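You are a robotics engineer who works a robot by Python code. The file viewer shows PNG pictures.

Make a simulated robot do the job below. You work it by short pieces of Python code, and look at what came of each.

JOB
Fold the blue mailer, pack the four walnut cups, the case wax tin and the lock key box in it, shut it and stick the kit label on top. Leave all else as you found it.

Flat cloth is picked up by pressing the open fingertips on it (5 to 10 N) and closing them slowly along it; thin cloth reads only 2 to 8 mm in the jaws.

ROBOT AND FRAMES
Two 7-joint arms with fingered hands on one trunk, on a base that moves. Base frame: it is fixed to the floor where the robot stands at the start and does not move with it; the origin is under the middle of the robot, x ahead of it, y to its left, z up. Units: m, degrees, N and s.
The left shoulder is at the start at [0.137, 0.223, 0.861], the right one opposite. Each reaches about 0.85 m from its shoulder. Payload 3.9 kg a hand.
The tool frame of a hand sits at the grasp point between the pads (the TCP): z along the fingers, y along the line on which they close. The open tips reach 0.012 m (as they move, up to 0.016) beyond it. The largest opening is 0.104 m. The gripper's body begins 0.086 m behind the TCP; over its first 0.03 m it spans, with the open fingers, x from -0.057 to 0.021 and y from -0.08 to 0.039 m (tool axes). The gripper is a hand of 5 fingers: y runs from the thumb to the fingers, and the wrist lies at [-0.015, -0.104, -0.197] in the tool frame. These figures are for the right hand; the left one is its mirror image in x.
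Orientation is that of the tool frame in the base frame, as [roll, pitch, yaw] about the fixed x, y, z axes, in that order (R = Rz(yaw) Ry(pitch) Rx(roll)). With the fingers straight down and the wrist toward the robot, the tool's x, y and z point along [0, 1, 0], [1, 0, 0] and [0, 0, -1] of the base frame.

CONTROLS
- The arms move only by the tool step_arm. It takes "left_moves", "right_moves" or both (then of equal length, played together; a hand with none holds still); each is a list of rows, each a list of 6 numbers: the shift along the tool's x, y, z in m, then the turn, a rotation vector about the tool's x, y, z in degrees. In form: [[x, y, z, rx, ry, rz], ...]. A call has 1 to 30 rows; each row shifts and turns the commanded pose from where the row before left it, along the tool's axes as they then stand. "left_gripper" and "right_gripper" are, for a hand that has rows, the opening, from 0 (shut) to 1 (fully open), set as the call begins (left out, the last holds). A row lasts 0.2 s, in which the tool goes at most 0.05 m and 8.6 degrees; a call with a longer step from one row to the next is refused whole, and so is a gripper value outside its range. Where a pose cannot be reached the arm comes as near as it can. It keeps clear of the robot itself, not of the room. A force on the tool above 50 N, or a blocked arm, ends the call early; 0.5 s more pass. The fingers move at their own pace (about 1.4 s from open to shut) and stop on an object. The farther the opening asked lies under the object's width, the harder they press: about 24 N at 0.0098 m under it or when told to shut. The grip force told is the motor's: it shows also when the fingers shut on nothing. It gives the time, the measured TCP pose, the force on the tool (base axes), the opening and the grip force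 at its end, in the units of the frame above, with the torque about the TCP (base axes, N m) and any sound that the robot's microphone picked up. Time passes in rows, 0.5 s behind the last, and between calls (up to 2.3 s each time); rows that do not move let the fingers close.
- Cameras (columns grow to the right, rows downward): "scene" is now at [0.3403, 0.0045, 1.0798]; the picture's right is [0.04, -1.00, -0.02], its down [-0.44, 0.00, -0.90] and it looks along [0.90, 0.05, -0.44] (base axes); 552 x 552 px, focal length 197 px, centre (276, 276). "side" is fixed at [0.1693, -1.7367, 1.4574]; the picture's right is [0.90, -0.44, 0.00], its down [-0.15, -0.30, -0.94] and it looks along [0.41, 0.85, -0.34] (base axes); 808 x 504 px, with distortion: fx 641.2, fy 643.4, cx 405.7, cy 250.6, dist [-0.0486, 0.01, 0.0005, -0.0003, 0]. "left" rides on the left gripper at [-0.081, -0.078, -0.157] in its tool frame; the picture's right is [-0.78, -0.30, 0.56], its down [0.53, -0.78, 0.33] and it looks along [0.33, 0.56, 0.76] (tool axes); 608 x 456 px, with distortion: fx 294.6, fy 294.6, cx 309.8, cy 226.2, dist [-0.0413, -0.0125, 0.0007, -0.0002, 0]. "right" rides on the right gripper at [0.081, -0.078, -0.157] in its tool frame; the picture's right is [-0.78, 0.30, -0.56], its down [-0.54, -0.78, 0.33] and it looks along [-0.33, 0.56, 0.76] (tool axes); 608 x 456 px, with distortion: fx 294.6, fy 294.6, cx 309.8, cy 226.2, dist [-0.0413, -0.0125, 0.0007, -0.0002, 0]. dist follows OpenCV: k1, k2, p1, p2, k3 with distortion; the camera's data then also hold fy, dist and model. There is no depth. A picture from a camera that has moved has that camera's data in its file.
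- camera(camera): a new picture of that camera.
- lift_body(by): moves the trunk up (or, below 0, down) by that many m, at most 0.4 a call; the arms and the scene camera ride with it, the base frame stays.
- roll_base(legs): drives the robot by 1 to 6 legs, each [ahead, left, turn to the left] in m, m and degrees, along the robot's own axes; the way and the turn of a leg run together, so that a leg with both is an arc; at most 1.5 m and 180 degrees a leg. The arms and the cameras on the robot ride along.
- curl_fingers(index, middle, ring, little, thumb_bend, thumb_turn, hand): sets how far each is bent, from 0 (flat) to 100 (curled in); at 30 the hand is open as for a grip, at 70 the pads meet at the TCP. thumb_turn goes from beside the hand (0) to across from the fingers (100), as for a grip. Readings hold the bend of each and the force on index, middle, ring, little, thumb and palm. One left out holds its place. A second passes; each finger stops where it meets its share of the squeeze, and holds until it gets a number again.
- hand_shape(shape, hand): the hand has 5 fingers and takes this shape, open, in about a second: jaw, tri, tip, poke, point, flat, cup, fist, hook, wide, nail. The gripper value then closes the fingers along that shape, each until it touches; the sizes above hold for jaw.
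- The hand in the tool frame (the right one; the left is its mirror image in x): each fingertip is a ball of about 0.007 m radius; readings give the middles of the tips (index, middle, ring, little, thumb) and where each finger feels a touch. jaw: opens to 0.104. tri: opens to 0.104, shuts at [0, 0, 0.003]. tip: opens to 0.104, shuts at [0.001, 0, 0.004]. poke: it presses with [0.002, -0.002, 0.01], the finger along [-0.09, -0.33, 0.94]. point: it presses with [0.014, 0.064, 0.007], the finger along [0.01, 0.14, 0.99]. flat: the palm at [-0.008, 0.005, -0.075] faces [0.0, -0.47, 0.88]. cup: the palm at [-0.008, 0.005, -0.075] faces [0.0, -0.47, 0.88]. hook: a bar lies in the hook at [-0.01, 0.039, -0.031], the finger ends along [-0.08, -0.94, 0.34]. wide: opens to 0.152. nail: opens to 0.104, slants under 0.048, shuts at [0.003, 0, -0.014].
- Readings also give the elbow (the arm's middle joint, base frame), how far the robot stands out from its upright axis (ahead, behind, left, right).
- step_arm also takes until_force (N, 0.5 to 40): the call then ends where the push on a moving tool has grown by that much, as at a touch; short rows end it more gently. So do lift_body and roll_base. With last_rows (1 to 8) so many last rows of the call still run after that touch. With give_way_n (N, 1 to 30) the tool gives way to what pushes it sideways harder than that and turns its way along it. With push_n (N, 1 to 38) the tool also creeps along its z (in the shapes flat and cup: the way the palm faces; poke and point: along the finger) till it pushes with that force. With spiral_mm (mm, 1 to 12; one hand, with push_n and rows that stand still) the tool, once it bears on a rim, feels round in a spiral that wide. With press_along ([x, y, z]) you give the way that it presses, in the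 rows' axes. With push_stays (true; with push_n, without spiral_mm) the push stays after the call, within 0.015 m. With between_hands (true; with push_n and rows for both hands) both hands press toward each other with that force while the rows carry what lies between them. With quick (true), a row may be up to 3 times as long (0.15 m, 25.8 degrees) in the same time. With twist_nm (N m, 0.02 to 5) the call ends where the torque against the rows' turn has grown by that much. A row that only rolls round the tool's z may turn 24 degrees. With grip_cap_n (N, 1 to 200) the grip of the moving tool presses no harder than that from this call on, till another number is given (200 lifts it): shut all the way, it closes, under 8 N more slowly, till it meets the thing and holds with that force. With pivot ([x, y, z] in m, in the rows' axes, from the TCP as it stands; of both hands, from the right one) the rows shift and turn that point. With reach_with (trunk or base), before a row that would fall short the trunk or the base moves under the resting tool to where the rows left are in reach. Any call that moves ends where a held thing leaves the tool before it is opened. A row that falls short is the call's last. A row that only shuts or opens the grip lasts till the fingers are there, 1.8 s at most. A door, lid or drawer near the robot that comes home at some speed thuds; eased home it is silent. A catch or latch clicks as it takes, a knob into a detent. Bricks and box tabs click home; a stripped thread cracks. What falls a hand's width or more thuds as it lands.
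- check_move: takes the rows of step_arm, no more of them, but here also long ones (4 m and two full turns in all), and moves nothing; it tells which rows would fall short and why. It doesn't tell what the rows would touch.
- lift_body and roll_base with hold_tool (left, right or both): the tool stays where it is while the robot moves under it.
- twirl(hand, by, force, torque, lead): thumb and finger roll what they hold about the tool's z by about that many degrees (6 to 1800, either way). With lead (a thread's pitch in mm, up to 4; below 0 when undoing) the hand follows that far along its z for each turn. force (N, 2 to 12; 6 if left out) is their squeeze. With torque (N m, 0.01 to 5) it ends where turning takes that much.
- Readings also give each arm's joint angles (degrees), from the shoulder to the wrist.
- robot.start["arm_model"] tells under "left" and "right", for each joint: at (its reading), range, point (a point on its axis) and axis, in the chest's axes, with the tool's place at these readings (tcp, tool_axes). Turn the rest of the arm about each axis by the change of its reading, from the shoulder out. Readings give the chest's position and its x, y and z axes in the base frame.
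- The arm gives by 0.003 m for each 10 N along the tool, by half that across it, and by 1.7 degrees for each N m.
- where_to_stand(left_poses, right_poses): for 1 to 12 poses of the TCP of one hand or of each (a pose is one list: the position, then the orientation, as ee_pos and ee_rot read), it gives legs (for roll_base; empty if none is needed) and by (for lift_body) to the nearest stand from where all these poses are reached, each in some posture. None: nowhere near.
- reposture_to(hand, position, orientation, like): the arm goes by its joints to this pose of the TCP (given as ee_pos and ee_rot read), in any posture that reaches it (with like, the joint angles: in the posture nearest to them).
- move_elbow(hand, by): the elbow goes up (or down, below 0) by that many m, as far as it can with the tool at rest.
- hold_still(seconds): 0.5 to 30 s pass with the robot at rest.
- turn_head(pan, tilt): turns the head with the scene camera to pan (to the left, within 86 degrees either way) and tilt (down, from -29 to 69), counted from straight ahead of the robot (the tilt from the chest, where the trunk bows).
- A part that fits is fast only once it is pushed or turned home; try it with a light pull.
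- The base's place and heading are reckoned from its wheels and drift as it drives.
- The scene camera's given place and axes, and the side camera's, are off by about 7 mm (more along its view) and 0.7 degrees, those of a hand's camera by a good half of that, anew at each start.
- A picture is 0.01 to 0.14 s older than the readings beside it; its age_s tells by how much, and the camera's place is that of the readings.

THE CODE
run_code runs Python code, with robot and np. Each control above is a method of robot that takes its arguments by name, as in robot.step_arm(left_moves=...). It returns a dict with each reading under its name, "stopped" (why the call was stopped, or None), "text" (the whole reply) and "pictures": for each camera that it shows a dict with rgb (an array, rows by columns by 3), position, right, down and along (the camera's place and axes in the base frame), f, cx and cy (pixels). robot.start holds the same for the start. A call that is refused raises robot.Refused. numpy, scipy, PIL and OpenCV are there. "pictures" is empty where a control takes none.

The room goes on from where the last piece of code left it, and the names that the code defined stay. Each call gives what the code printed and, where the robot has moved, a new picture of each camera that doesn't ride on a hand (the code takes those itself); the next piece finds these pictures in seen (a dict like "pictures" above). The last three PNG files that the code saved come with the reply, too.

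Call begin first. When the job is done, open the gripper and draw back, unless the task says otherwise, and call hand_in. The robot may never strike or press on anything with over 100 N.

Request:
begin()

```text
The code runs in /workdir/runs/start0.
t: 0.0
left_ee_pos: [0.5451, 0.1792, 1.0]
left_ee_rot: [-179.9, 0.0, 90.0]
left_wrist_force: [-0.4, -0.2, -0.6]
left_torque: [-0.01, -0.01, -0.03]
left_grip_width: 0.1038
left_finger_force: 0.0
left_shape: jaw
left_bend: [30.0, 30.0, 30.0, 30.0, 30.0, 97.0]
left_finger forces: [0.0, 0.1, 0.0, 0.1, 0.2, 0.0]
left_fingertips: [[-0.0067, 0.0587, 0.003], [0.0103, 0.0591, 0.0045], [0.0282, 0.0598, 0.0005], [0.0428, 0.0571, -0.0188], [-0.0001, -0.0596, 0.0015]]
left_joint angles: [143.8, 37.1, -58.9, 95.8, 83.7, -115.4, 55.0]
left_elbow: [0.3736, 0.4056, 0.9928]
right_ee_pos: [0.4623, -0.2252, 1.0264]
right_ee_rot: [-180.0, -0.1, 90.0]
right_wrist_force: [0.0, 0.3, -0.2]
right_torque: [-0.02, 0.01, -0.02]
right_grip_width: 0.1037
right_finger_force: 0.1
right_shape: jaw
right_bend: [30.0, 30.0, 30.0, 30.0, 30.0, 97.0]
right_finger forces: [0.0, 0.0, 0.0, 0.0, 0.0, 0.1]
right_fingertips: [[0.0056, 0.0579, 0.0031], [-0.0107, 0.0591, 0.0039], [-0.0278, 0.0589, -0.0001], [-0.0432, 0.0566, -0.0186], [0.0008, -0.0589, 0.0014]]
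right_joint angles: [159.2, 48.7, -66.9, 102.5, -80.1, 115.4, -123.2]
right_elbow: [0.3005, -0.4599, 1.0214]
trunk travel left (down, up): [-0.025, 0.366]
robot x, y, heading: [0.0045, 0.0012, 0.1]
stands out: [0.621, 0.461, 0.486, 0.533]
chest position: [0.1047, 0.0005, 0.8792]
chest axes: [[0.8895, 0.0001, -0.4569], [0.0, 1.0, 0.0003], [0.4569, -0.0002, 0.8895]]
head pan, tilt: [2.8, -0.9]
at 0 s; pictures: scene, side
```

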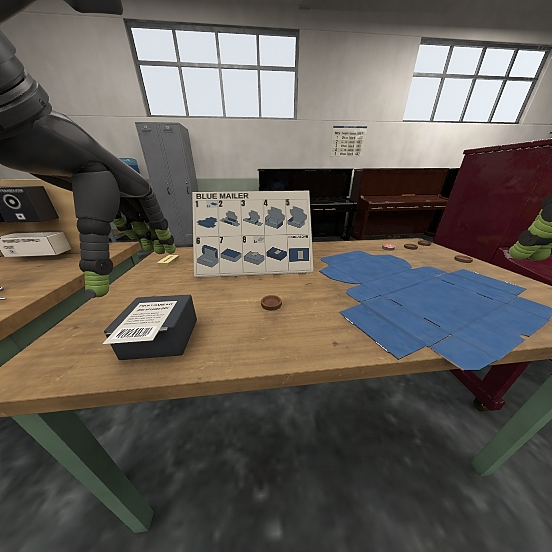

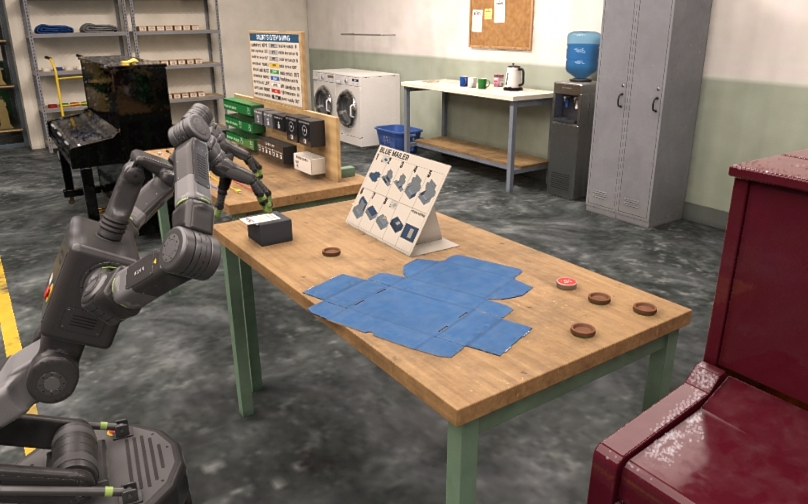

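```python
import numpy as np, cv2
from PIL import Image
print(robot.start.keys())
for k,v in robot.start['pictures'].items():
    print(k,{a:(b if a!='rgb' else b.shape) for a,b in v.items()})
print(robot.start['arm_model'])
def save(p,name,box=None,s=1):
    im=Image.fromarray(p['rgb'] if isinstance(p,dict) else p)
    if box: im=im.crop(box)
    if s!=1: im=im.resize((int(im.width*s),int(im.height*s)),Image.LANCZOS)
    im.save(name)
save(robot.start['pictures']['scene'],'a.png',(180,180,330,290),7)
save(robot.start['pictures']['side'],'b.png',(200,130,700,380),2.5)
r=robot.camera(camera='left'); save(r['pictures']['left'],'c.png',None,1.5)
print(r['text'])
```

```text
dict_keys(['stopped', 'text', 't', 'left_ee_pos', 'left_ee_rot', 'left_wrist_force', 'left_torque', 'left_grip_width', 'left_finger_force', 'left_shape', 'left_bend', 'left_finger forces', 'left_fingertips', 'left_joint angles', 'left_elbow', 'right_ee_pos', 'right_ee_rot', 'right_wrist_force', 'right_torque', 'right_grip_width', 'right_finger_force', 'right_shape', 'right_bend', 'right_finger forces', 'right_fingertips', 'right_joint angles', 'right_elbow', 'trunk travel left (down, up)', 'robot x, y, heading', 'stands out', 'chest position', 'chest axes', 'head pan, tilt', 'pictures', 'arm_model'])
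scene {'position': array([0.3403, 0.0045, 1.0798]), 'right': array([ 0.0442, -0.9988, -0.023 ]), 'down': array([-0.4423,  0.0011, -0.8969]), 'along': array([ 0.8958,  0.0498, -0.4417]), 'f': 196.8, 'cx': 276.0, 'cy': 276.0, 'age_s': 0.024, 'rgb': (552, 552, 3)}
right {'position': array([ 0.3837, -0.1442,  1.1853]), 'right': array([ 0.296 , -0.7764,  0.5564]), 'down': array([-0.7775, -0.5342, -0.3318]), 'along': array([ 0.5548, -0.3344, -0.7618]), 'f': 294.6, 'cx': 309.8, 'cy': 226.2, 'fy': 294.6, 'dist': array([-0.0413, -0.0125,  0.0007, -0.0002,  0.    ]), 'model': 'radial', 'age_s': 0.017, 'rgb': (456, 608, 3)}
left {'position': array([0.4676, 0.096 , 1.1572]), 'right': array([-0.2967, -0.776 , -0.5566]), 'down': array([-0.7773,  0.5348, -0.3314]), 'along': array([ 0.5548,  0.3343, -0.7618]), 'f': 294.6, 'cx': 309.8, 'cy': 226.2, 'fy': 294.6, 'dist': array([-0.0413, -0.0125,  0.0007, -0.0002,  0.    ]), 'model': 'radial', 'age_s': 0.028, 'rgb': (456, 608, 3)}
side {'position': array([ 0.1693, -1.7367,  1.4574]), 'right': array([ 0.8978, -0.4404,  0.    ]), 'down': array([-0.1484, -0.3025, -0.9415]), 'along': array([ 0.4147,  0.8453, -0.337 ]), 'f': 641.2, 'cx': 405.7, 'cy': 250.6, 'fy': 643.4, 'dist': array([-0.0486,  0.01  ,  0.0005, -0.0003,  0.    ]), 'model': 'radial', 'age_s': 0.098, 'rgb': (504, 808, 3)}
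{'left': {'at': [143.84, 37.12, -58.86, 95.84, 83.69, -115.4, 55.04], 'range': [[-66.0, 170.0], [-23.0, 147.0], [-147.0, 147.0], [2.0, 144.0], [-164.0, 164.0], [-115.0, 115.0], [-172.0, 172.0]], 'point': [[0.0367, 0.1538, -0.0005], [0.0367, 0.2233, -0.0005], [0.0828, 0.2826, 0.0629], [0.1878, 0.4074, 0.2254], [0.1812, 0.3464, 0.3028], [0.1478, 0.1942, 0.437], [0.1974, 0.1941, 0.4132]], 'axis': [[-0.0001, -1.0, 0.0002], [-0.8095, 0.0002, 0.5871], [-0.4682, -0.6036, -0.6453], [0.876, -0.4125, -0.2499], [0.1624, 0.7402, -0.6525], [-0.3551, -0.5731, -0.7385], [-0.9013, 0.0002, 0.4332]], 'slides': [False, False, False, False, False, False, False], 'tcp': [0.3311, 0.1791, 0.3097], 'tool_axes': [[0.0001, 1.0, -0.0002], [0.8884, 0.0, 0.4591], [0.4591, -0.0002, -0.8884]]}, 'right': {'at': [159.16, 48.68, -66.88, 102.55, -80.14, 115.37, -123.25], 'range': [[-66.0, 170.0], [-23.0, 147.0], [-147.0, 147.0], [2.0, 144.0], [-164.0, 164.0], [-115.0, 115.0], [-172.0, 172.0]], 'point': [[0.0367, -0.1533, -0.0004], [0.0367, -0.2228, -0.0004], [0.0595, -0.2966, 0.0604], [0.1104, -0.4567, 0.2178], [0.0978, -0.3955, 0.2944], [0.0626, -0.2401, 0.4243], [0.1121, -0.2401, 0.4004]], 'axis': [[-0.0001, -1.0, 0.0002], [0.9358, -0.0002, -0.3524], [0.2326, -0.7509, 0.6181], [-0.9647, -0.2591, 0.0483], [-0.1715, 0.7561, 0.6316], [-0.3623, 0.5478, -0.7541], [0.9013, -0.0003, -0.4333]], 'slides': [False, False, False, False, False, False, False], 'tcp': [0.2459, -0.2251, 0.297], 'tool_axes': [[0.0001, 1.0, -0.0006], [0.8884, 0.0002, 0.459], [0.459, -0.0006, -0.8884]]}}
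taken
at 0 s; pictures: a.png, b.png, c.png
```

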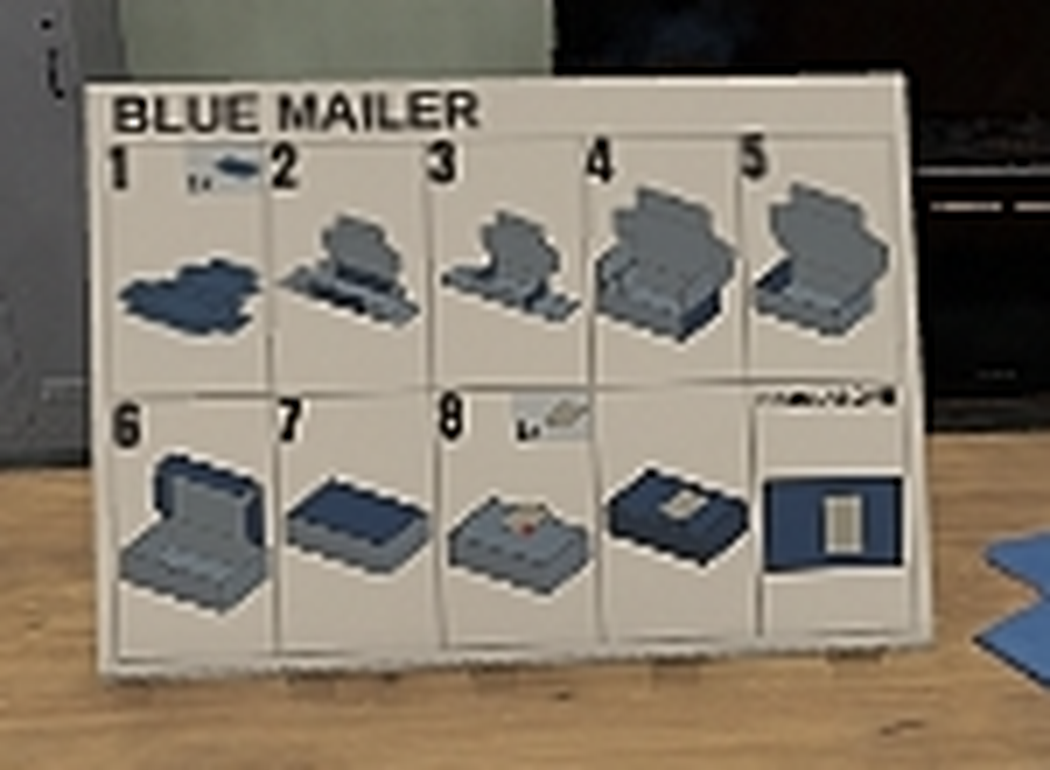

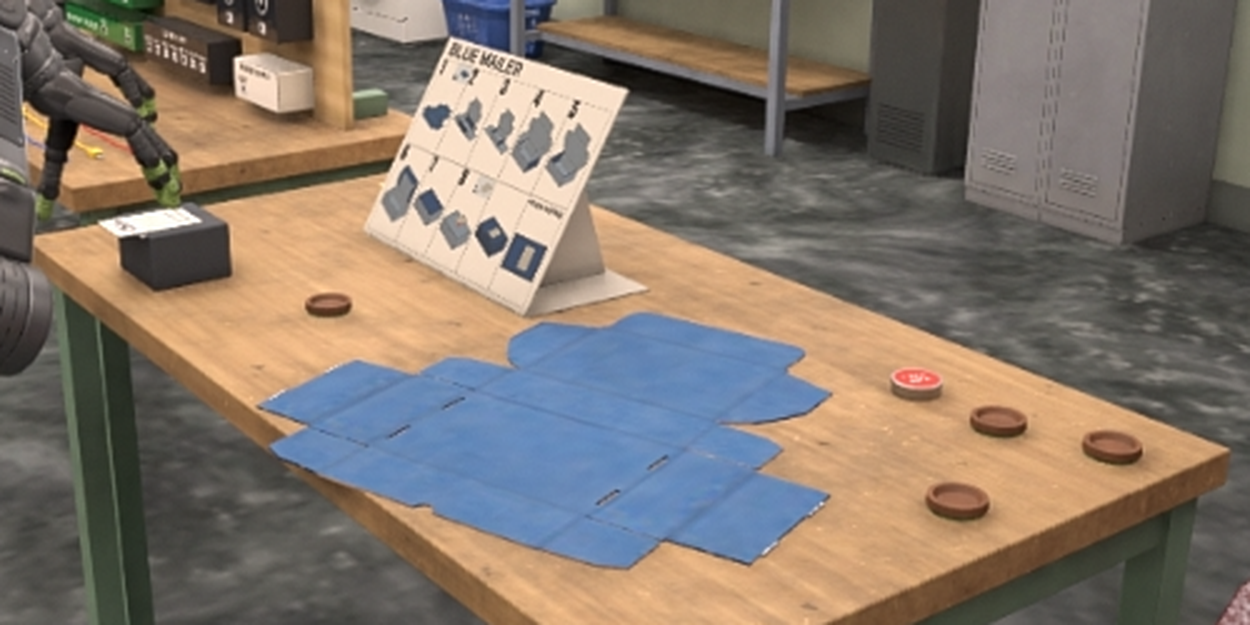

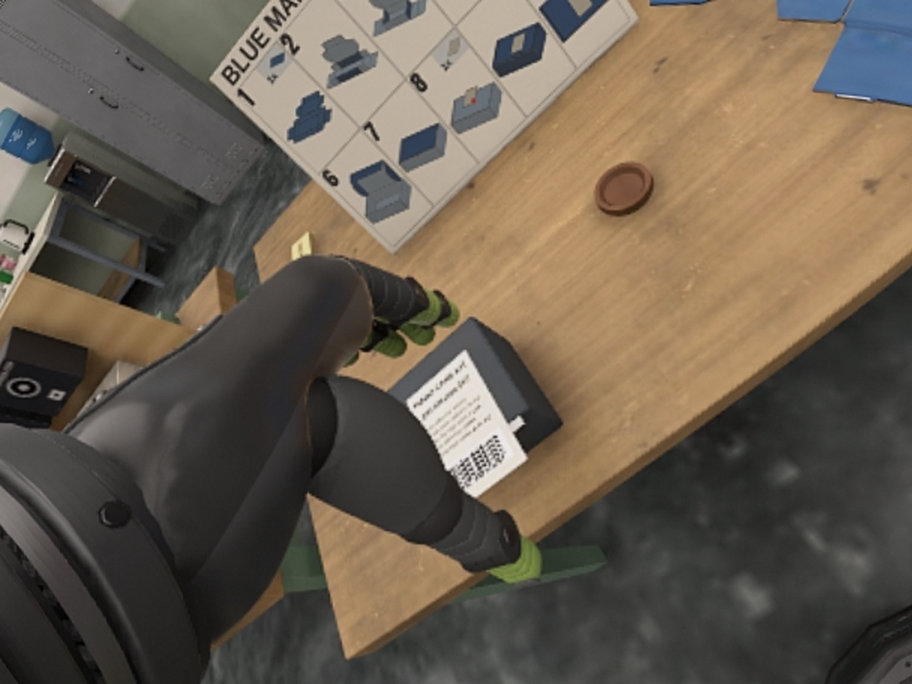

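```python
from scipy.spatial.transform import Rotation as Rot
def Rm(rpy): return Rot.from_euler('xyz',rpy,degrees=True).as_matrix()
def rpy(R): return Rot.from_matrix(R).as_euler('xyz',degrees=True)
def ray(p,u,v):
    fy=p.get('fy',p['f'])
    if 'dist' in p:
        K=np.array([[p['f'],0,p['cx']],[0,fy,p['cy']],[0,0,1]])
        x,y=cv2.undistortPoints(np.array([[[u,v]]],float),K,np.array(p['dist'],float))[0,0]
    else:
        x,y=(u-p['cx'])/p['f'],(v-p['cy'])/fy
    d=np.array(p['along'])+x*np.array(p['right'])+y*np.array(p['down'])
    return np.array(p['position']),d/np.linalg.norm(d)
def onz(p,u,v,z):
    o,d=ray(p,u,v); return o+d*(z-o[2])/d[2]
def proj(p,X):
    X=np.atleast_2d(np.array(X,float))-p['position']
    x=X@p['right']/(X@p['along']); y=X@p['down']/(X@p['along'])
    if 'dist' in p:
        k1,k2,p1,p2,k3=p['dist']; r2=x*x+y*y; f=1+k1*r2+k2*r2*r2+k3*r2**3
        x,y=x*f+2*p1*x*y+p2*(r2+2*x*x), y*f+p1*(r2+2*y*y)+2*p2*x*y
    return np.stack([p['cx']+p['f']*x,p['cy']+p.get('fy',p['f'])*y],1)
def tri(*obs):
    A=np.zeros((3,3));b=np.zeros(3);rs=[]
    for p,u,v in obs:
        o,d=ray(p,u,v);M=np.eye(3)-np.outer(d,d);A+=M;b+=M@o;rs.append((o,M))
    X=np.linalg.solve(A,b)
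    return X,[round(float(np.linalg.norm(M@(X-o))),4) for o,M in rs]
def cam(c): return robot.camera(camera=c)['pictures'][c]
np.set_printoptions(precision=4,suppress=True,linewidth=160)
P0=robot.start['pictures']
save(P0['right'],'a.png',None,1.6)
save(P0['side'],'b.png',(200,20,380,200),5)
r=robot.turn_head(pan=50,tilt=0); print(r['text'])
S1=r['pictures']['scene'] if r['pictures'] else cam('scene')
save(S1,'c.png',None,2)
```

```text
t: 1.6
left_ee_pos: [0.5452, 0.1789, 0.9999]
left_ee_rot: [-179.9, 0.0, 90.0]
left_wrist_force: [0.7, 0.0, 0.2]
left_torque: [-0.04, -0.02, 0.02]
left_grip_width: 0.1038
left_finger_force: 0.0
left_shape: jaw
left_bend: [30.0, 30.0, 30.0, 30.0, 30.0, 97.0]
left_finger forces: [0.0, 0.0, 0.0, 0.0, 0.0, 0.0]
left_fingertips: [[-0.0067, 0.0587, 0.003], [0.0103, 0.0591, 0.0045], [0.0282, 0.0598, 0.0005], [0.0428, 0.0571, -0.0188], [-0.0001, -0.0596, 0.0015]]
left_joint angles: [143.8, 37.0, -58.9, 95.8, 83.7, -115.4, 55.0]
left_elbow: [0.3736, 0.4056, 0.9928]
right_ee_pos: [0.4624, -0.2256, 1.0263]
right_ee_rot: [-180.0, -0.1, 90.0]
right_wrist_force: [0.2, -0.1, -1.1]
right_torque: [0.03, -0.04, -0.01]
right_grip_width: 0.1037
right_finger_force: 0.1
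right_shape: jaw
right_bend: [30.0, 30.0, 30.0, 30.0, 30.0, 97.0]
right_finger forces: [0.0, 0.0, 0.0, 0.1, 0.0, 0.0]
right_fingertips: [[0.0056, 0.0579, 0.0031], [-0.0107, 0.0591, 0.0039], [-0.0278, 0.0589, -0.0001], [-0.0432, 0.0566, -0.0186], [0.0008, -0.0589, 0.0014]]
right_joint angles: [159.1, 48.7, -66.9, 102.5, -80.1, 115.4, -123.3]
right_elbow: [0.3005, -0.4599, 1.0214]
trunk travel left (down, up): [-0.025, 0.366]
robot x, y, heading: [0.0045, 0.0012, 0.1]
stands out: [0.621, 0.461, 0.486, 0.534]
chest position: [0.1047, 0.0005, 0.8792]
chest axes: [[0.8895, 0.0001, -0.4569], [0.0, 1.0, 0.0003], [0.4569, -0.0002, 0.8895]]
head pan, tilt: [50.1, 0.0]
at 2 s; pictures: scene, side, a.png, b.png, c.png
```

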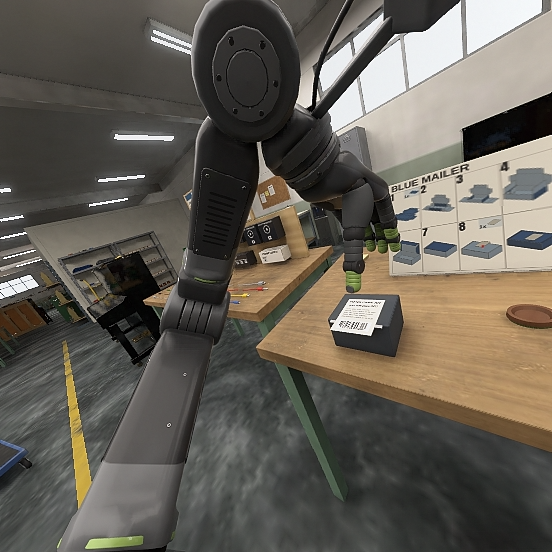

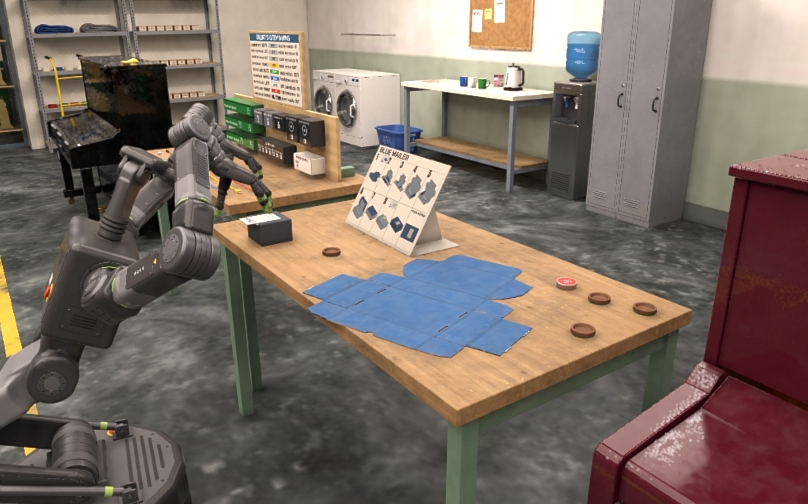

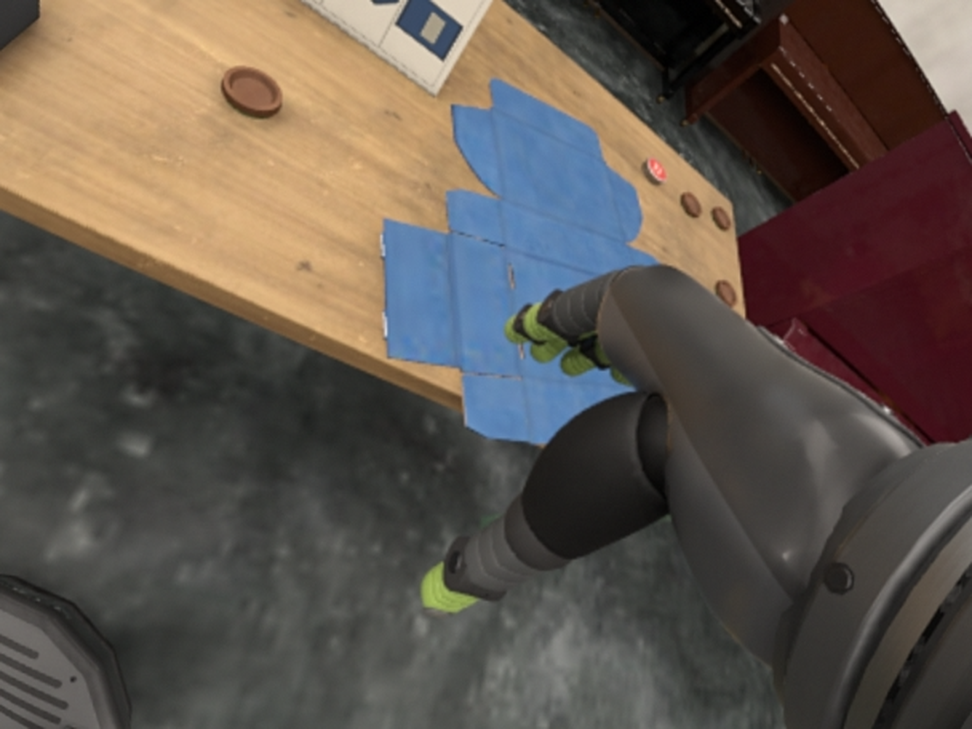

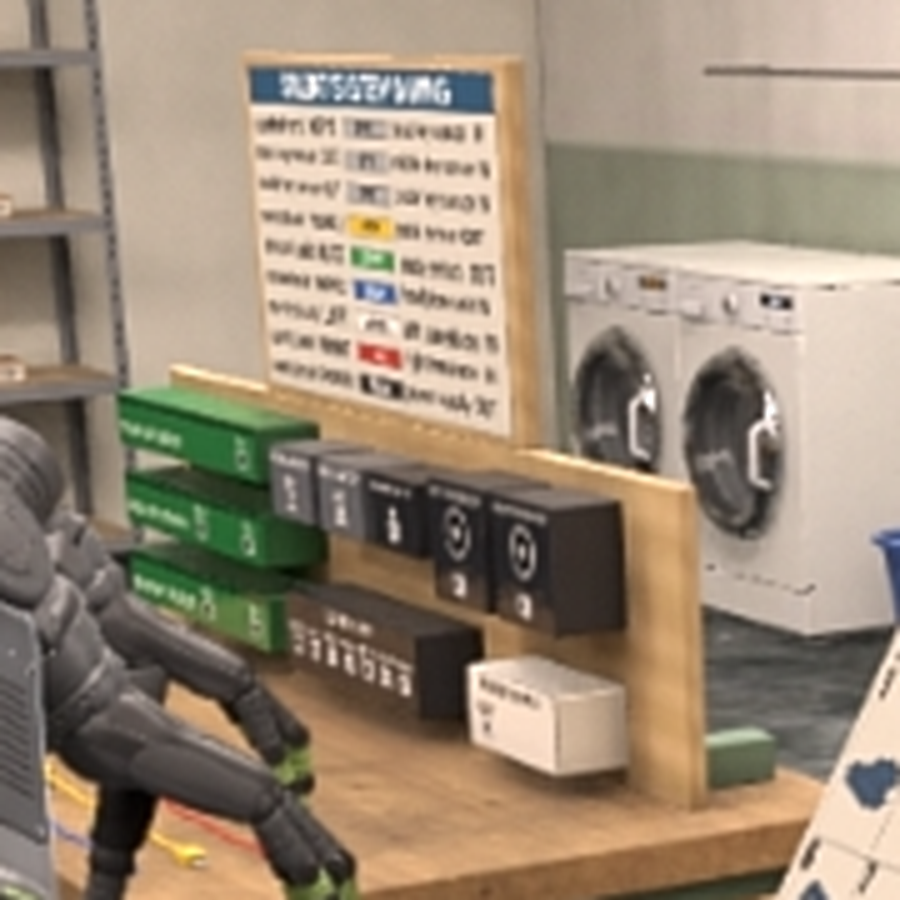

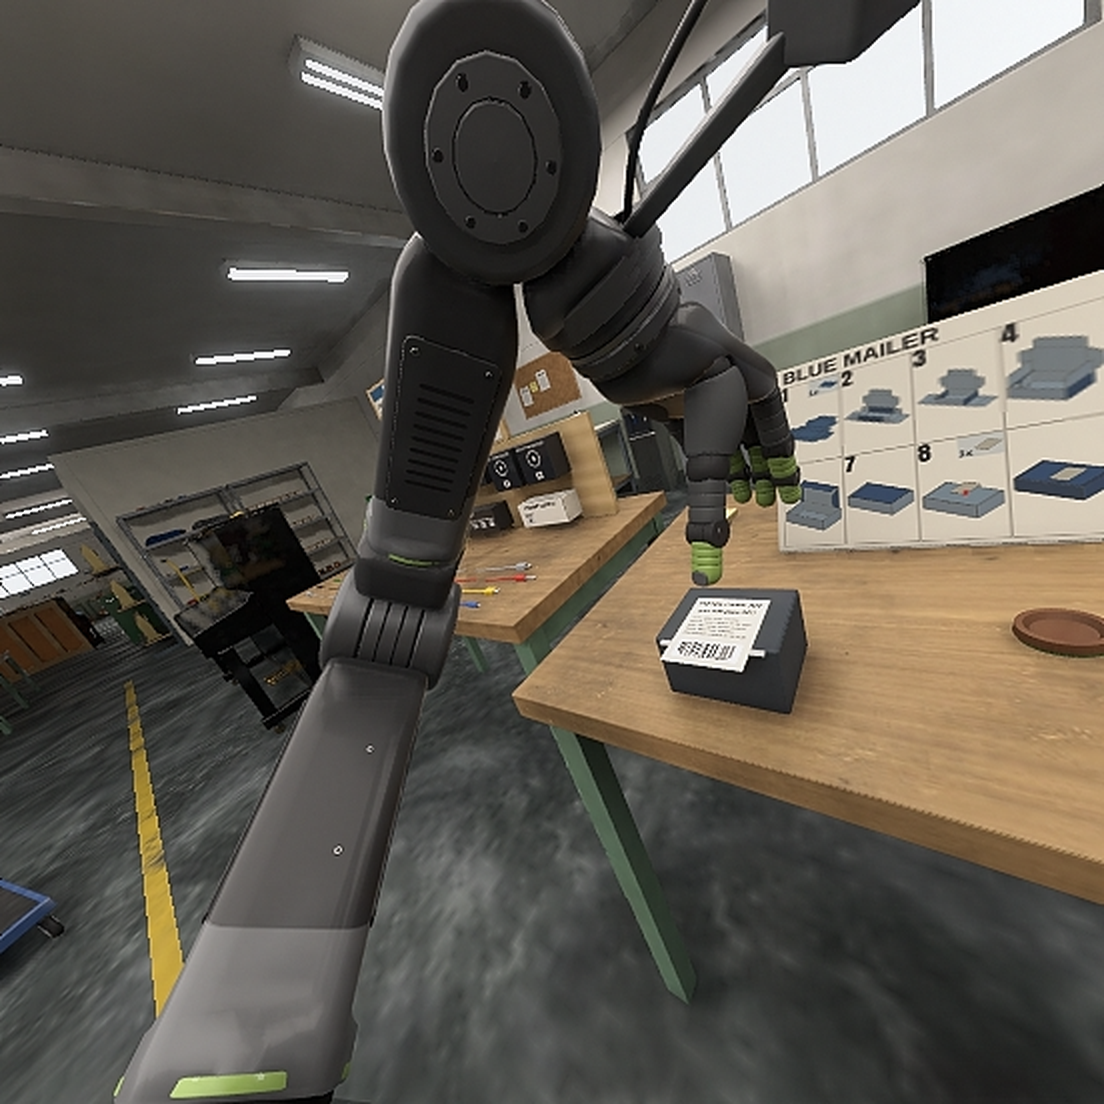

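```python
sc,sd,L0,R0=P0['scene'],P0['side'],P0['left'],P0['right']
print('cup1',tri((sc,271,302),(sd,331,251),(L0,624.5/1.5,187/1.5),(R0,252/1.6,90/1.6)))
print('tin',tri((sc,388.5,245.5),(sd,566.5,281.5),(R0,656/1.6,169/1.6)))
print('tablecorner FL',tri((L0,348/1.5,658/1.5),(sd,214,225),(S1,513/2,695/2)))
print('card BR',tri((sc,313,271),(sd,411,255),(R0,436/1.6,95/1.6),(L0,638/1.5,20/1.5)))
print('card BL',tri((sc,194,276.5),(sd,345,222.5),(L0,391/1.5,252/1.5)))
print('mailer FL',tri((sc,339.5,312.5),(sd,344,274),(R0,384/1.6,220/1.6),(L0,814/1.5,91/1.5)))
for z in [0.76]:
  for n,(u,v) in dict(FL=(214,225),FR=(459,413),BR=(691,310)).items(): print(n,onz(sd,u,v,z))
```

```text
cup1 (array([0.7815, 0.0403, 0.7868]), [0.0043, 0.0026, 0.0039, 0.0003])
tin (array([ 1.27  , -0.4861,  0.7901]), [0.0069, 0.0029, 0.0048])
tablecorner FL (array([0.5008, 0.5263, 0.7724]), [0.0082, 0.014, 0.0088])
card BR (array([ 0.9889, -0.097 ,  0.7823]), [0.0044, 0.0052, 0.0012, 0.0043])
card BL (array([0.9376, 0.32  , 0.7828]), [0.0023, 0.0013, 0.0019])
mailer FL (array([ 0.7549, -0.1362,  0.776 ]), [0.0061, 0.0052, 0.0014, 0.0044])
FL [0.5213 0.5689 0.76  ]
FR [ 0.7172 -0.8495  0.76  ]
BR [ 1.4903 -0.72    0.76  ]
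at 2 s; pictures: none, as the robot has not moved
```

```python
def ortho(p,z,x0,x1,y0,y1,res=0.001,grid=0.1,name=None):
    xs=np.arange(x1,x0,-res); ys=np.arange(y1,y0,-res)
    X,Y=np.meshgrid(xs,ys,indexing='ij')
    pts=np.stack([X.ravel(),Y.ravel(),np.full(X.size,z)],1)
    uv=proj(p,pts)
    dep=(pts-p['position'])@p['along']
    ang=dep/np.linalg.norm(pts-p['position'],axis=1)
    uv[ang<0.35]=-10
    m=uv.reshape(X.shape+(2,)).astype(np.float32)
    im=cv2.remap(p['rgb'],m[...,0],m[...,1],cv2.INTER_CUBIC)
    im=np.ascontiguousarray(im)
    if grid:
        ov=im.copy()
        for x in np.arange(np.ceil(x0/grid)*grid,x1,grid):
            r=int(round((x1-x)/res)); cv2.line(ov,(0,r),(im.shape[1],r),(255,255,0),1); cv2.putText(im,'%.2f'%x,(2,r-2),0,0.45,(255,255,255),1); cv2.putText(ov,'%.2f'%x,(2,r-2),0,0.45,(255,255,255),1)
        for y in np.arange(np.ceil(y0/grid)*grid,y1,grid):
            c=int(round((y1-y)/res)); cv2.line(ov,(c,0),(c,im.shape[0]),(255,255,0),1); cv2.putText(im,'%.2f'%y,(c+2,12),0,0.45,(255,255,255),1); cv2.putText(ov,'%.2f'%y,(c+2,12),0,0.45,(255,255,255),1)
        im=cv2.addWeighted(im,0.65,ov,0.35,0)
    if name: Image.fromarray(im).save(name)
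    return im
ortho(sd,0.777,0.4,1.55,-0.95,0.75,0.0013,name='a.png')
ortho(sc,0.777,0.4,1.55,-0.95,0.75,0.0013,name='b.png');
```

```text
at 2 s; pictures: a.png, b.png
```

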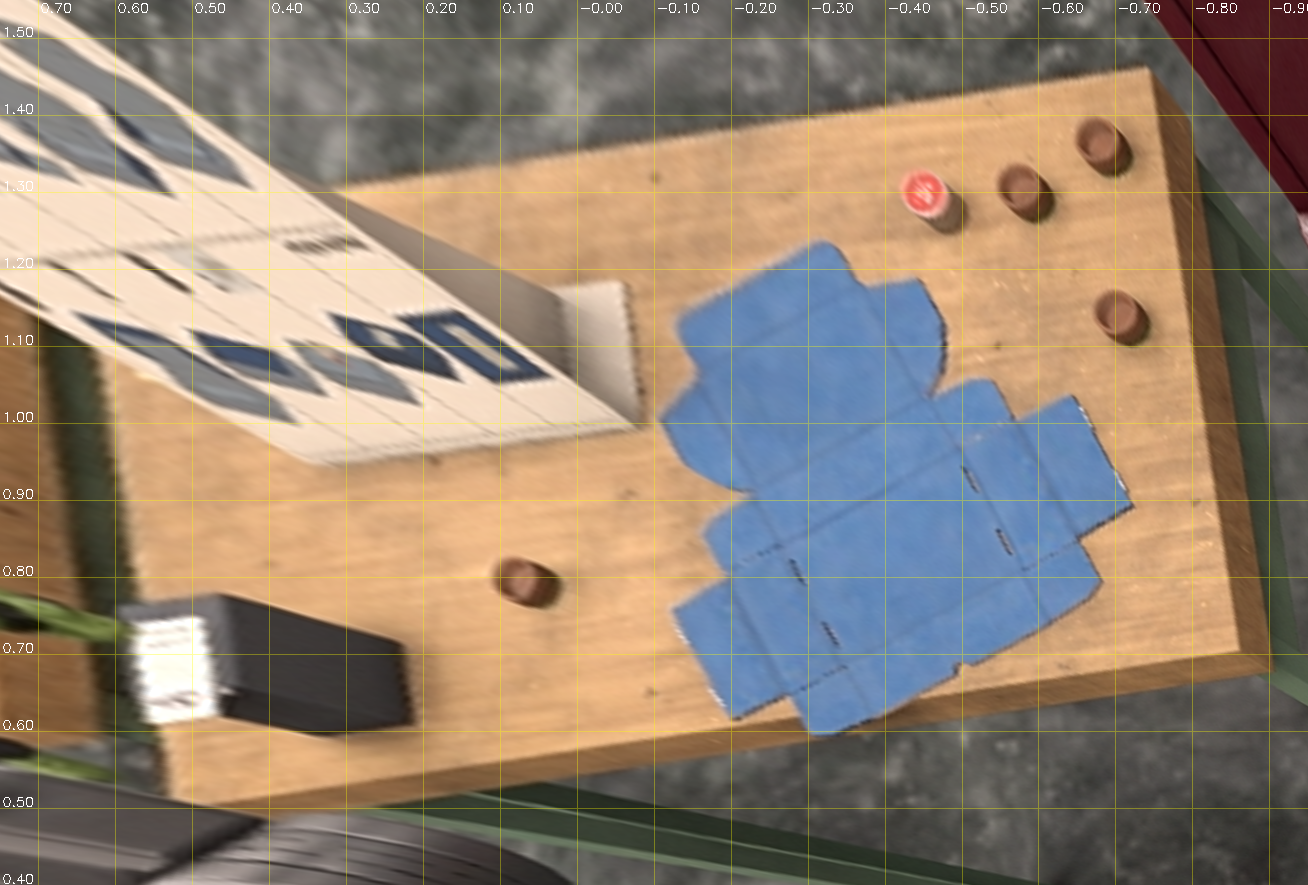

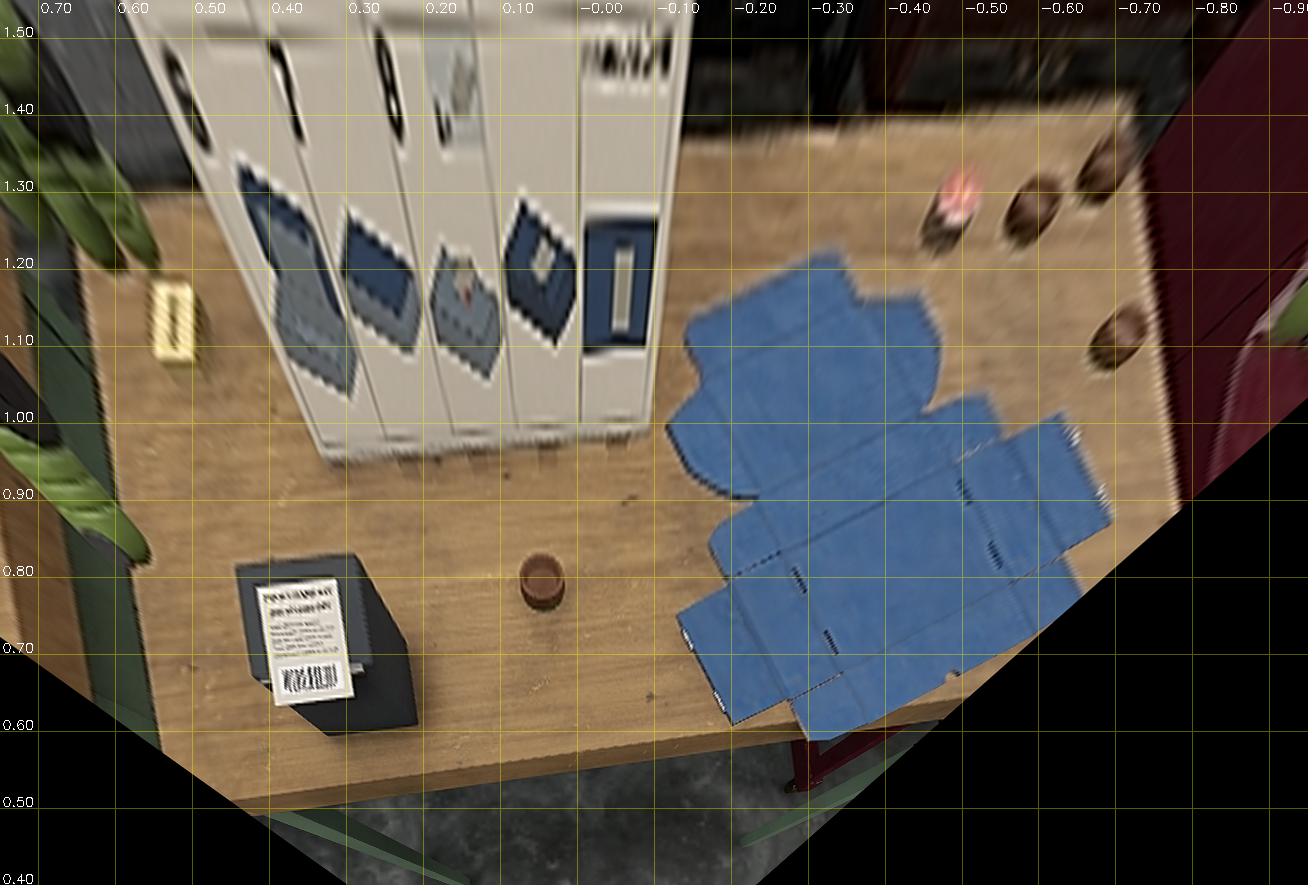

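```python
ST={'r':robot.start}
def upd(r):
    if 'left_ee_pos' in r: ST['r']=r
    return r
def pose(h):
    r=ST['r']; return np.array(r[h+'_ee_pos'],float),Rm(r[h+'_ee_rot'])
def brief(r=None,hands=('left','right')):
    r=r or ST['r']
    s='t=%.1f stopped=%s'%(r['t'],r['stopped'])
    for h in hands:
        s+='\n %s p=%s rot=%s F=%s w=%.4f gf=%.1f ff=%s'%(h[0].upper(),r[h+'_ee_pos'],r[h+'_ee_rot'],r[h+'_wrist_force'],r[h+'_grip_width'],r[h+'_finger_force'],r.get(h+'_finger forces'))
    known=('t:','left_','right_','trunk travel','robot x','stands out','chest ','head pan','at ')
    ex=[l for l in r['text'].split('\n') if not l.startswith(known)]
    if ex: s+='\n  '+' | '.join(ex)
    print(s)
def rows_between(p0,R0,p1,R1,dp=0.04,da=7.5,n=None):
    rv=Rot.from_matrix(R0.T@R1).as_rotvec()
    if n is None: n=max(1,int(np.ceil(max(np.linalg.norm(p1-p0)/dp,np.degrees(np.linalg.norm(rv))/da)-1e-9)))
    rows=[];Rc=R0
    for i in range(n):
        rows.append(list(Rc.T@((p1-p0)/n))+list(np.degrees(rv/n)))
        Rc=Rc@Rot.from_rotvec(rv/n).as_matrix()
    return [[float(x) for x in r] for r in rows]
r=upd(robot.lift_body(by=0.25)); print(r['text'])
r=upd(robot.turn_head(pan=-10,tilt=25)); 
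```

```text
t: 5.3
left_ee_pos: [0.5463, 0.1793, 1.2493]
left_ee_rot: [-180.0, -0.1, 90.0]
left_wrist_force: [0.2, 0.0, -1.0]
left_torque: [-0.03, -0.04, 0.0]
left_grip_width: 0.1038
left_finger_force: 0.0
left_shape: jaw
left_bend: [30.0, 30.0, 30.0, 30.0, 30.0, 97.0]
left_finger forces: [0.1, 0.1, 0.0, 0.0, 0.0, 0.1]
left_fingertips: [[-0.0067, 0.0587, 0.003], [0.0103, 0.0591, 0.0045], [0.0282, 0.0598, 0.0005], [0.0428, 0.0571, -0.0188], [-0.0001, -0.0596, 0.0015]]
left_joint angles: [104.0, 27.6, -49.5, 80.9, 60.9, -111.2, 39.4]
left_elbow: [0.3158, 0.3618, 1.2252]
right_ee_pos: [0.464, -0.2262, 1.2755]
right_ee_rot: [179.9, -0.2, 90.0]
right_wrist_force: [-0.4, 0.2, 0.3]
right_torque: [0.02, 0.0, -0.02]
right_grip_width: 0.1037
right_finger_force: 0.1
right_shape: jaw
right_bend: [30.0, 30.0, 30.0, 30.0, 30.0, 97.0]
right_finger forces: [0.0, 0.0, 0.1, 0.1, 0.1, 0.0]
right_fingertips: [[0.0056, 0.0579, 0.0031], [-0.0107, 0.0591, 0.0039], [-0.0278, 0.0589, -0.0001], [-0.0432, 0.0566, -0.0186], [0.0008, -0.0589, 0.0014]]
right_joint angles: [118.6, 44.0, -64.0, 94.0, -97.3, 108.3, -133.0]
right_elbow: [0.2457, -0.4358, 1.2754]
trunk travel left (down, up): [-0.275, 0.116]
robot x, y, heading: [0.0045, 0.0012, 0.1]
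stands out: [0.621, 0.381, 0.442, 0.516]
chest position: [-0.0135, 0.0003, 1.1587]
chest axes: [[0.9986, 0.0, -0.0529], [0.0, 1.0, 0.0004], [0.0529, -0.0004, 0.9986]]
head pan, tilt: [50.1, 0.0]
at 7 s; pictures: scene, side
```

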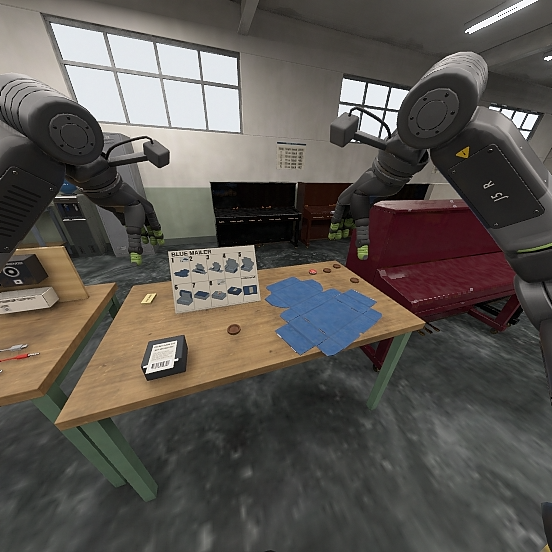

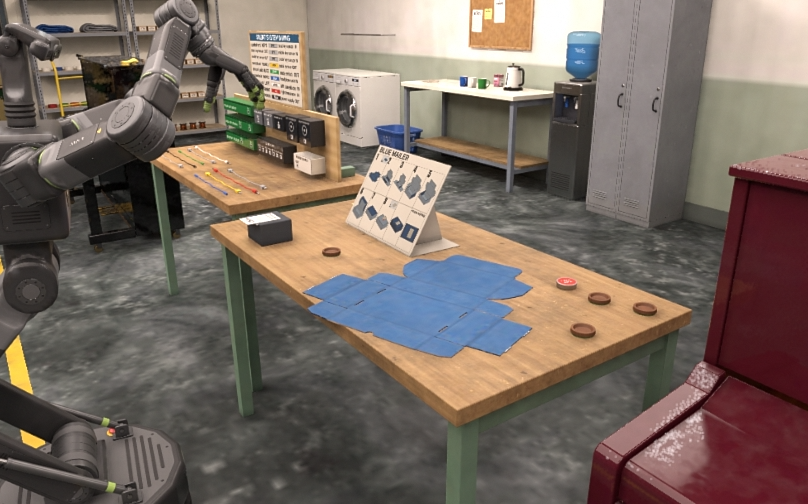

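```python
r=upd(robot.roll_base(legs=[[0.2,0.0,8.5]])); print(r['text'])
CAMT={}
for h,p in (('left',L0),('right',R0)):
    p0=np.array(robot.start[h+'_ee_pos']);Rt=Rm(robot.start[h+'_ee_rot'])
    CAMT[h]=(Rt.T@(p['position']-p0), Rt.T@np.stack([p['right'],p['down'],p['along']],1))
print(CAMT)
def camtool(h,cpos,target,up,uv=None):
    # tool pose that puts the hand camera at cpos, looking at target (at pixel uv), picture's up near 'up'
    cpos=np.array(cpos,float);a=np.array(target,float)-cpos;a/=np.linalg.norm(a)
    d=-np.array(up,float);d-=a*(d@a);d/=np.linalg.norm(d);rr=np.cross(d,a)
    Rc=np.stack([rr,d,a],1)
    if uv is not None:
        v=np.array([(uv[0]-309.8)/294.6,(uv[1]-226.2)/294.6,1]);v/=np.linalg.norm(v)
        ax=np.cross(v,[0,0,1]);Rc=Rc@Rot.from_rotvec(ax/np.linalg.norm(ax)*np.arccos(v[2])).as_matrix()
    Rt=Rc@CAMT[h][1].T
    U,_,V=np.linalg.svd(Rt);Rt=U@V
    return cpos-Rt@CAMT[h][0],Rt
for up in ([0,0,1],[0,-0.5,1],[0,0.5,1],[0,-1,1]):
    p,R=camtool('left',(0.70,0.10,1.06),(1.01,0.12,0.92),up,(350,130)); print(up,p,rpy(R),R[:,2],R[:,1])
```

```text
t: 9.4
left_ee_pos: [0.7078, 0.2708, 1.2511]
left_ee_rot: [-179.9, -0.2, 98.4]
left_wrist_force: [0.8, -0.6, 0.0]
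left_torque: [-0.02, -0.03, 0.01]
left_grip_width: 0.1038
left_finger_force: 0.0
left_shape: jaw
left_bend: [30.0, 30.0, 30.0, 30.0, 30.0, 97.0]
left_finger forces: [0.0, 0.0, 0.0, 0.0, 0.0, 0.1]
left_fingertips: [[-0.0067, 0.0587, 0.003], [0.0103, 0.0591, 0.0045], [0.0282, 0.0598, 0.0005], [0.0428, 0.0571, -0.0188], [-0.0001, -0.0596, 0.0015]]
left_joint angles: [104.1, 27.6, -49.4, 81.0, 61.0, -111.4, 39.4]
left_elbow: [0.457, 0.4186, 1.2249]
right_ee_pos: [0.6889, -0.1408, 1.2784]
right_ee_rot: [-179.9, 0.0, 98.5]
right_wrist_force: [-1.0, 0.9, -0.5]
right_torque: [0.0, -0.02, 0.01]
right_grip_width: 0.1035
right_finger_force: 0.1
right_shape: jaw
right_bend: [30.0, 30.0, 30.0, 30.0, 30.0, 97.0]
right_finger forces: [0.0, 0.1, 0.0, 0.1, 0.0, 0.1]
right_fingertips: [[0.0056, 0.0579, 0.0031], [-0.0107, 0.0591, 0.0039], [-0.0278, 0.0589, -0.0001], [-0.0432, 0.0566, -0.0186], [0.0008, -0.0589, 0.0014]]
right_joint angles: [118.8, 43.8, -64.0, 93.7, -97.2, 108.6, -133.1]
right_elbow: [0.5017, -0.3779, 1.2744]
trunk travel left (down, up): [-0.274, 0.117]
robot x, y, heading: [0.1985, 0.0126, 8.2]
stands out: [0.62, 0.381, 0.442, 0.515]
chest position: [0.183, 0.013, 1.1599]
chest axes: [[0.9878, 0.1464, -0.0525], [-0.1466, 0.9892, 0.0004], [0.0519, 0.0073, 0.9986]]
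head pan, tilt: [-9.9, 24.9]
{'left': (array([-0.0832, -0.0778, -0.1571]), array([[-0.776 ,  0.5348,  0.3343],
       [-0.2957, -0.7767,  0.5561],
       [ 0.5571,  0.3328,  0.7608]])), 'right': (array([ 0.0813, -0.0786, -0.1588]), array([[-0.7754, -0.5348, -0.3357],
       [ 0.296 , -0.7775,  0.5548],
       [-0.5578,  0.3309,  0.7612]]))}
[0, 0, 1] [0.8135 0.1312 0.9058] [164.1918  34.3358 107.6075] [ 0.4238 -0.4349 -0.7945] [0.8706 0.4375 0.2249]
[0, -0.5, 1] [0.8203 0.174  0.927 ] [160.6752   8.1029  94.1495] [ 0.3397 -0.1087 -0.9342] [0.9378 0.1148 0.3276]
[0, 0.5, 1] [0.8165 0.0842 0.9057] [-179.7336   57.7633  131.3096] [ 0.5549 -0.6384 -0.5334] [ 0.7537  0.6572 -0.0025]
[0, -1, 1] [0.8297 0.1941 0.9506] [161.7677  -9.5167  86.1099] [ 0.3228  0.1354 -0.9367] [ 0.9441 -0.116   0.3086]
at 9 s; pictures: scene, side
```

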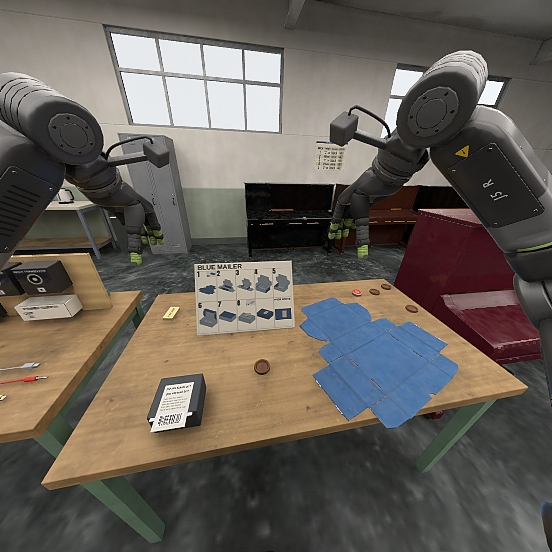

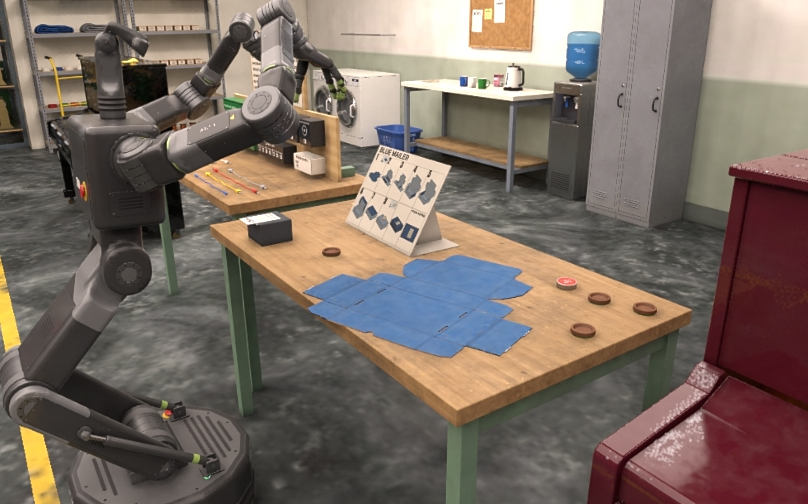

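```python
def path_rows(h,wps,dp=0.04,da=7.5,start=None):
    p,R=start or pose(h); rows=[]
    for w in wps:
        p1=np.array(w[0],float) if w[0] is not None else p; R1=w[1] if w[1] is not None else R
        rows+=rows_between(p,R,p1,R1,dp,da,n=(w[2] if len(w)>2 else None)); p,R=p1,R1
    return rows
def go(h,p=None,R=None,wps=None,dp=0.04,da=7.5,grip=None,quiet=False,pad=0,**kw):
    wps=wps or [(p,R)]
    rows=path_rows(h,wps,dp,da)+[[0.0]*6]*pad
    for i in range(0,len(rows),30):
        a={h+'_moves':rows[i:i+30]}
        if grip is not None and i==0: a[h+'_gripper']=float(grip)
        r=upd(robot.step_arm(**a,**kw))
        if r['stopped']: break
    if not quiet: brief(r,(h,))
    return r
def chk(h,p=None,R=None,wps=None):
    wps=wps or [(p,R)]
    rows=path_rows(h,wps,0.15,25)
    t=robot.check_move(**{h+'_moves':rows})['text']; print(t); return t
p,R=camtool('left',(0.72,0.10,1.08),(1.01,0.12,0.92),[0,-0.5,1],(350,130)); print(p,rpy(R))
chk('left',p,R)
```

```text
[0.8296 0.1751 0.9386] [165.2756   7.0909  94.5269]
every row is in reach
left fingertips at the last pose, as now bent (base frame): [[0.889, 0.176, 0.952], [0.889, 0.192, 0.949], [0.887, 0.21, 0.951], [0.878, 0.226, 0.967], [0.776, 0.169, 0.922]]
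at 9 s; pictures: scene, side
```

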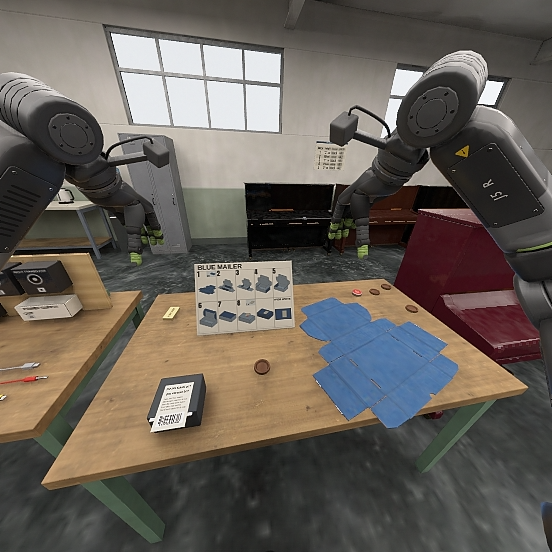

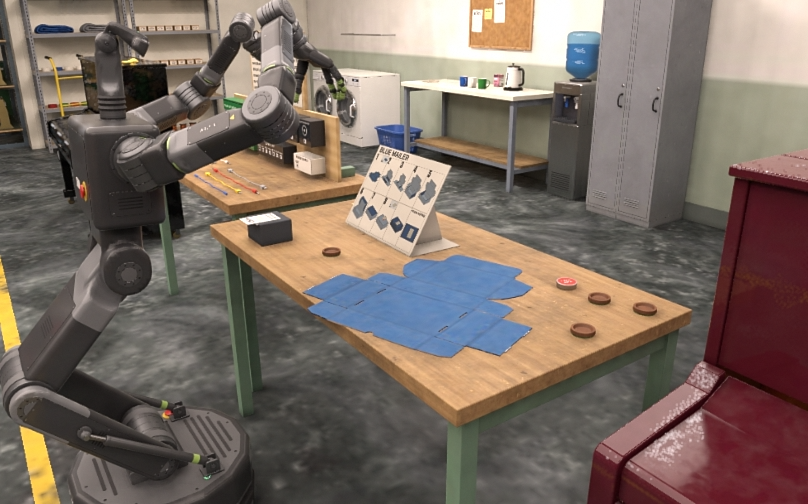

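```python
go('left',p,R); print(p,rpy(R))
c=cam('left'); save(c,'a.png',None,2.2)
```

```text
t=12.3 stopped=None
 L p=[0.832, 0.1756, 0.9387] rot=[165.3, 7.3, 94.4] F=[1.0, 0.1, 0.2] w=0.1038 gf=0.0 ff=[0.0, 0.1, 0.1, 0.0, 0.1, 0.0]
  left joints allow a turn about the tool's z of: [100.0, -100.0]
[0.8296 0.1751 0.9386] [165.2756   7.0909  94.5269]
at 12 s; pictures: scene, side, a.png
```

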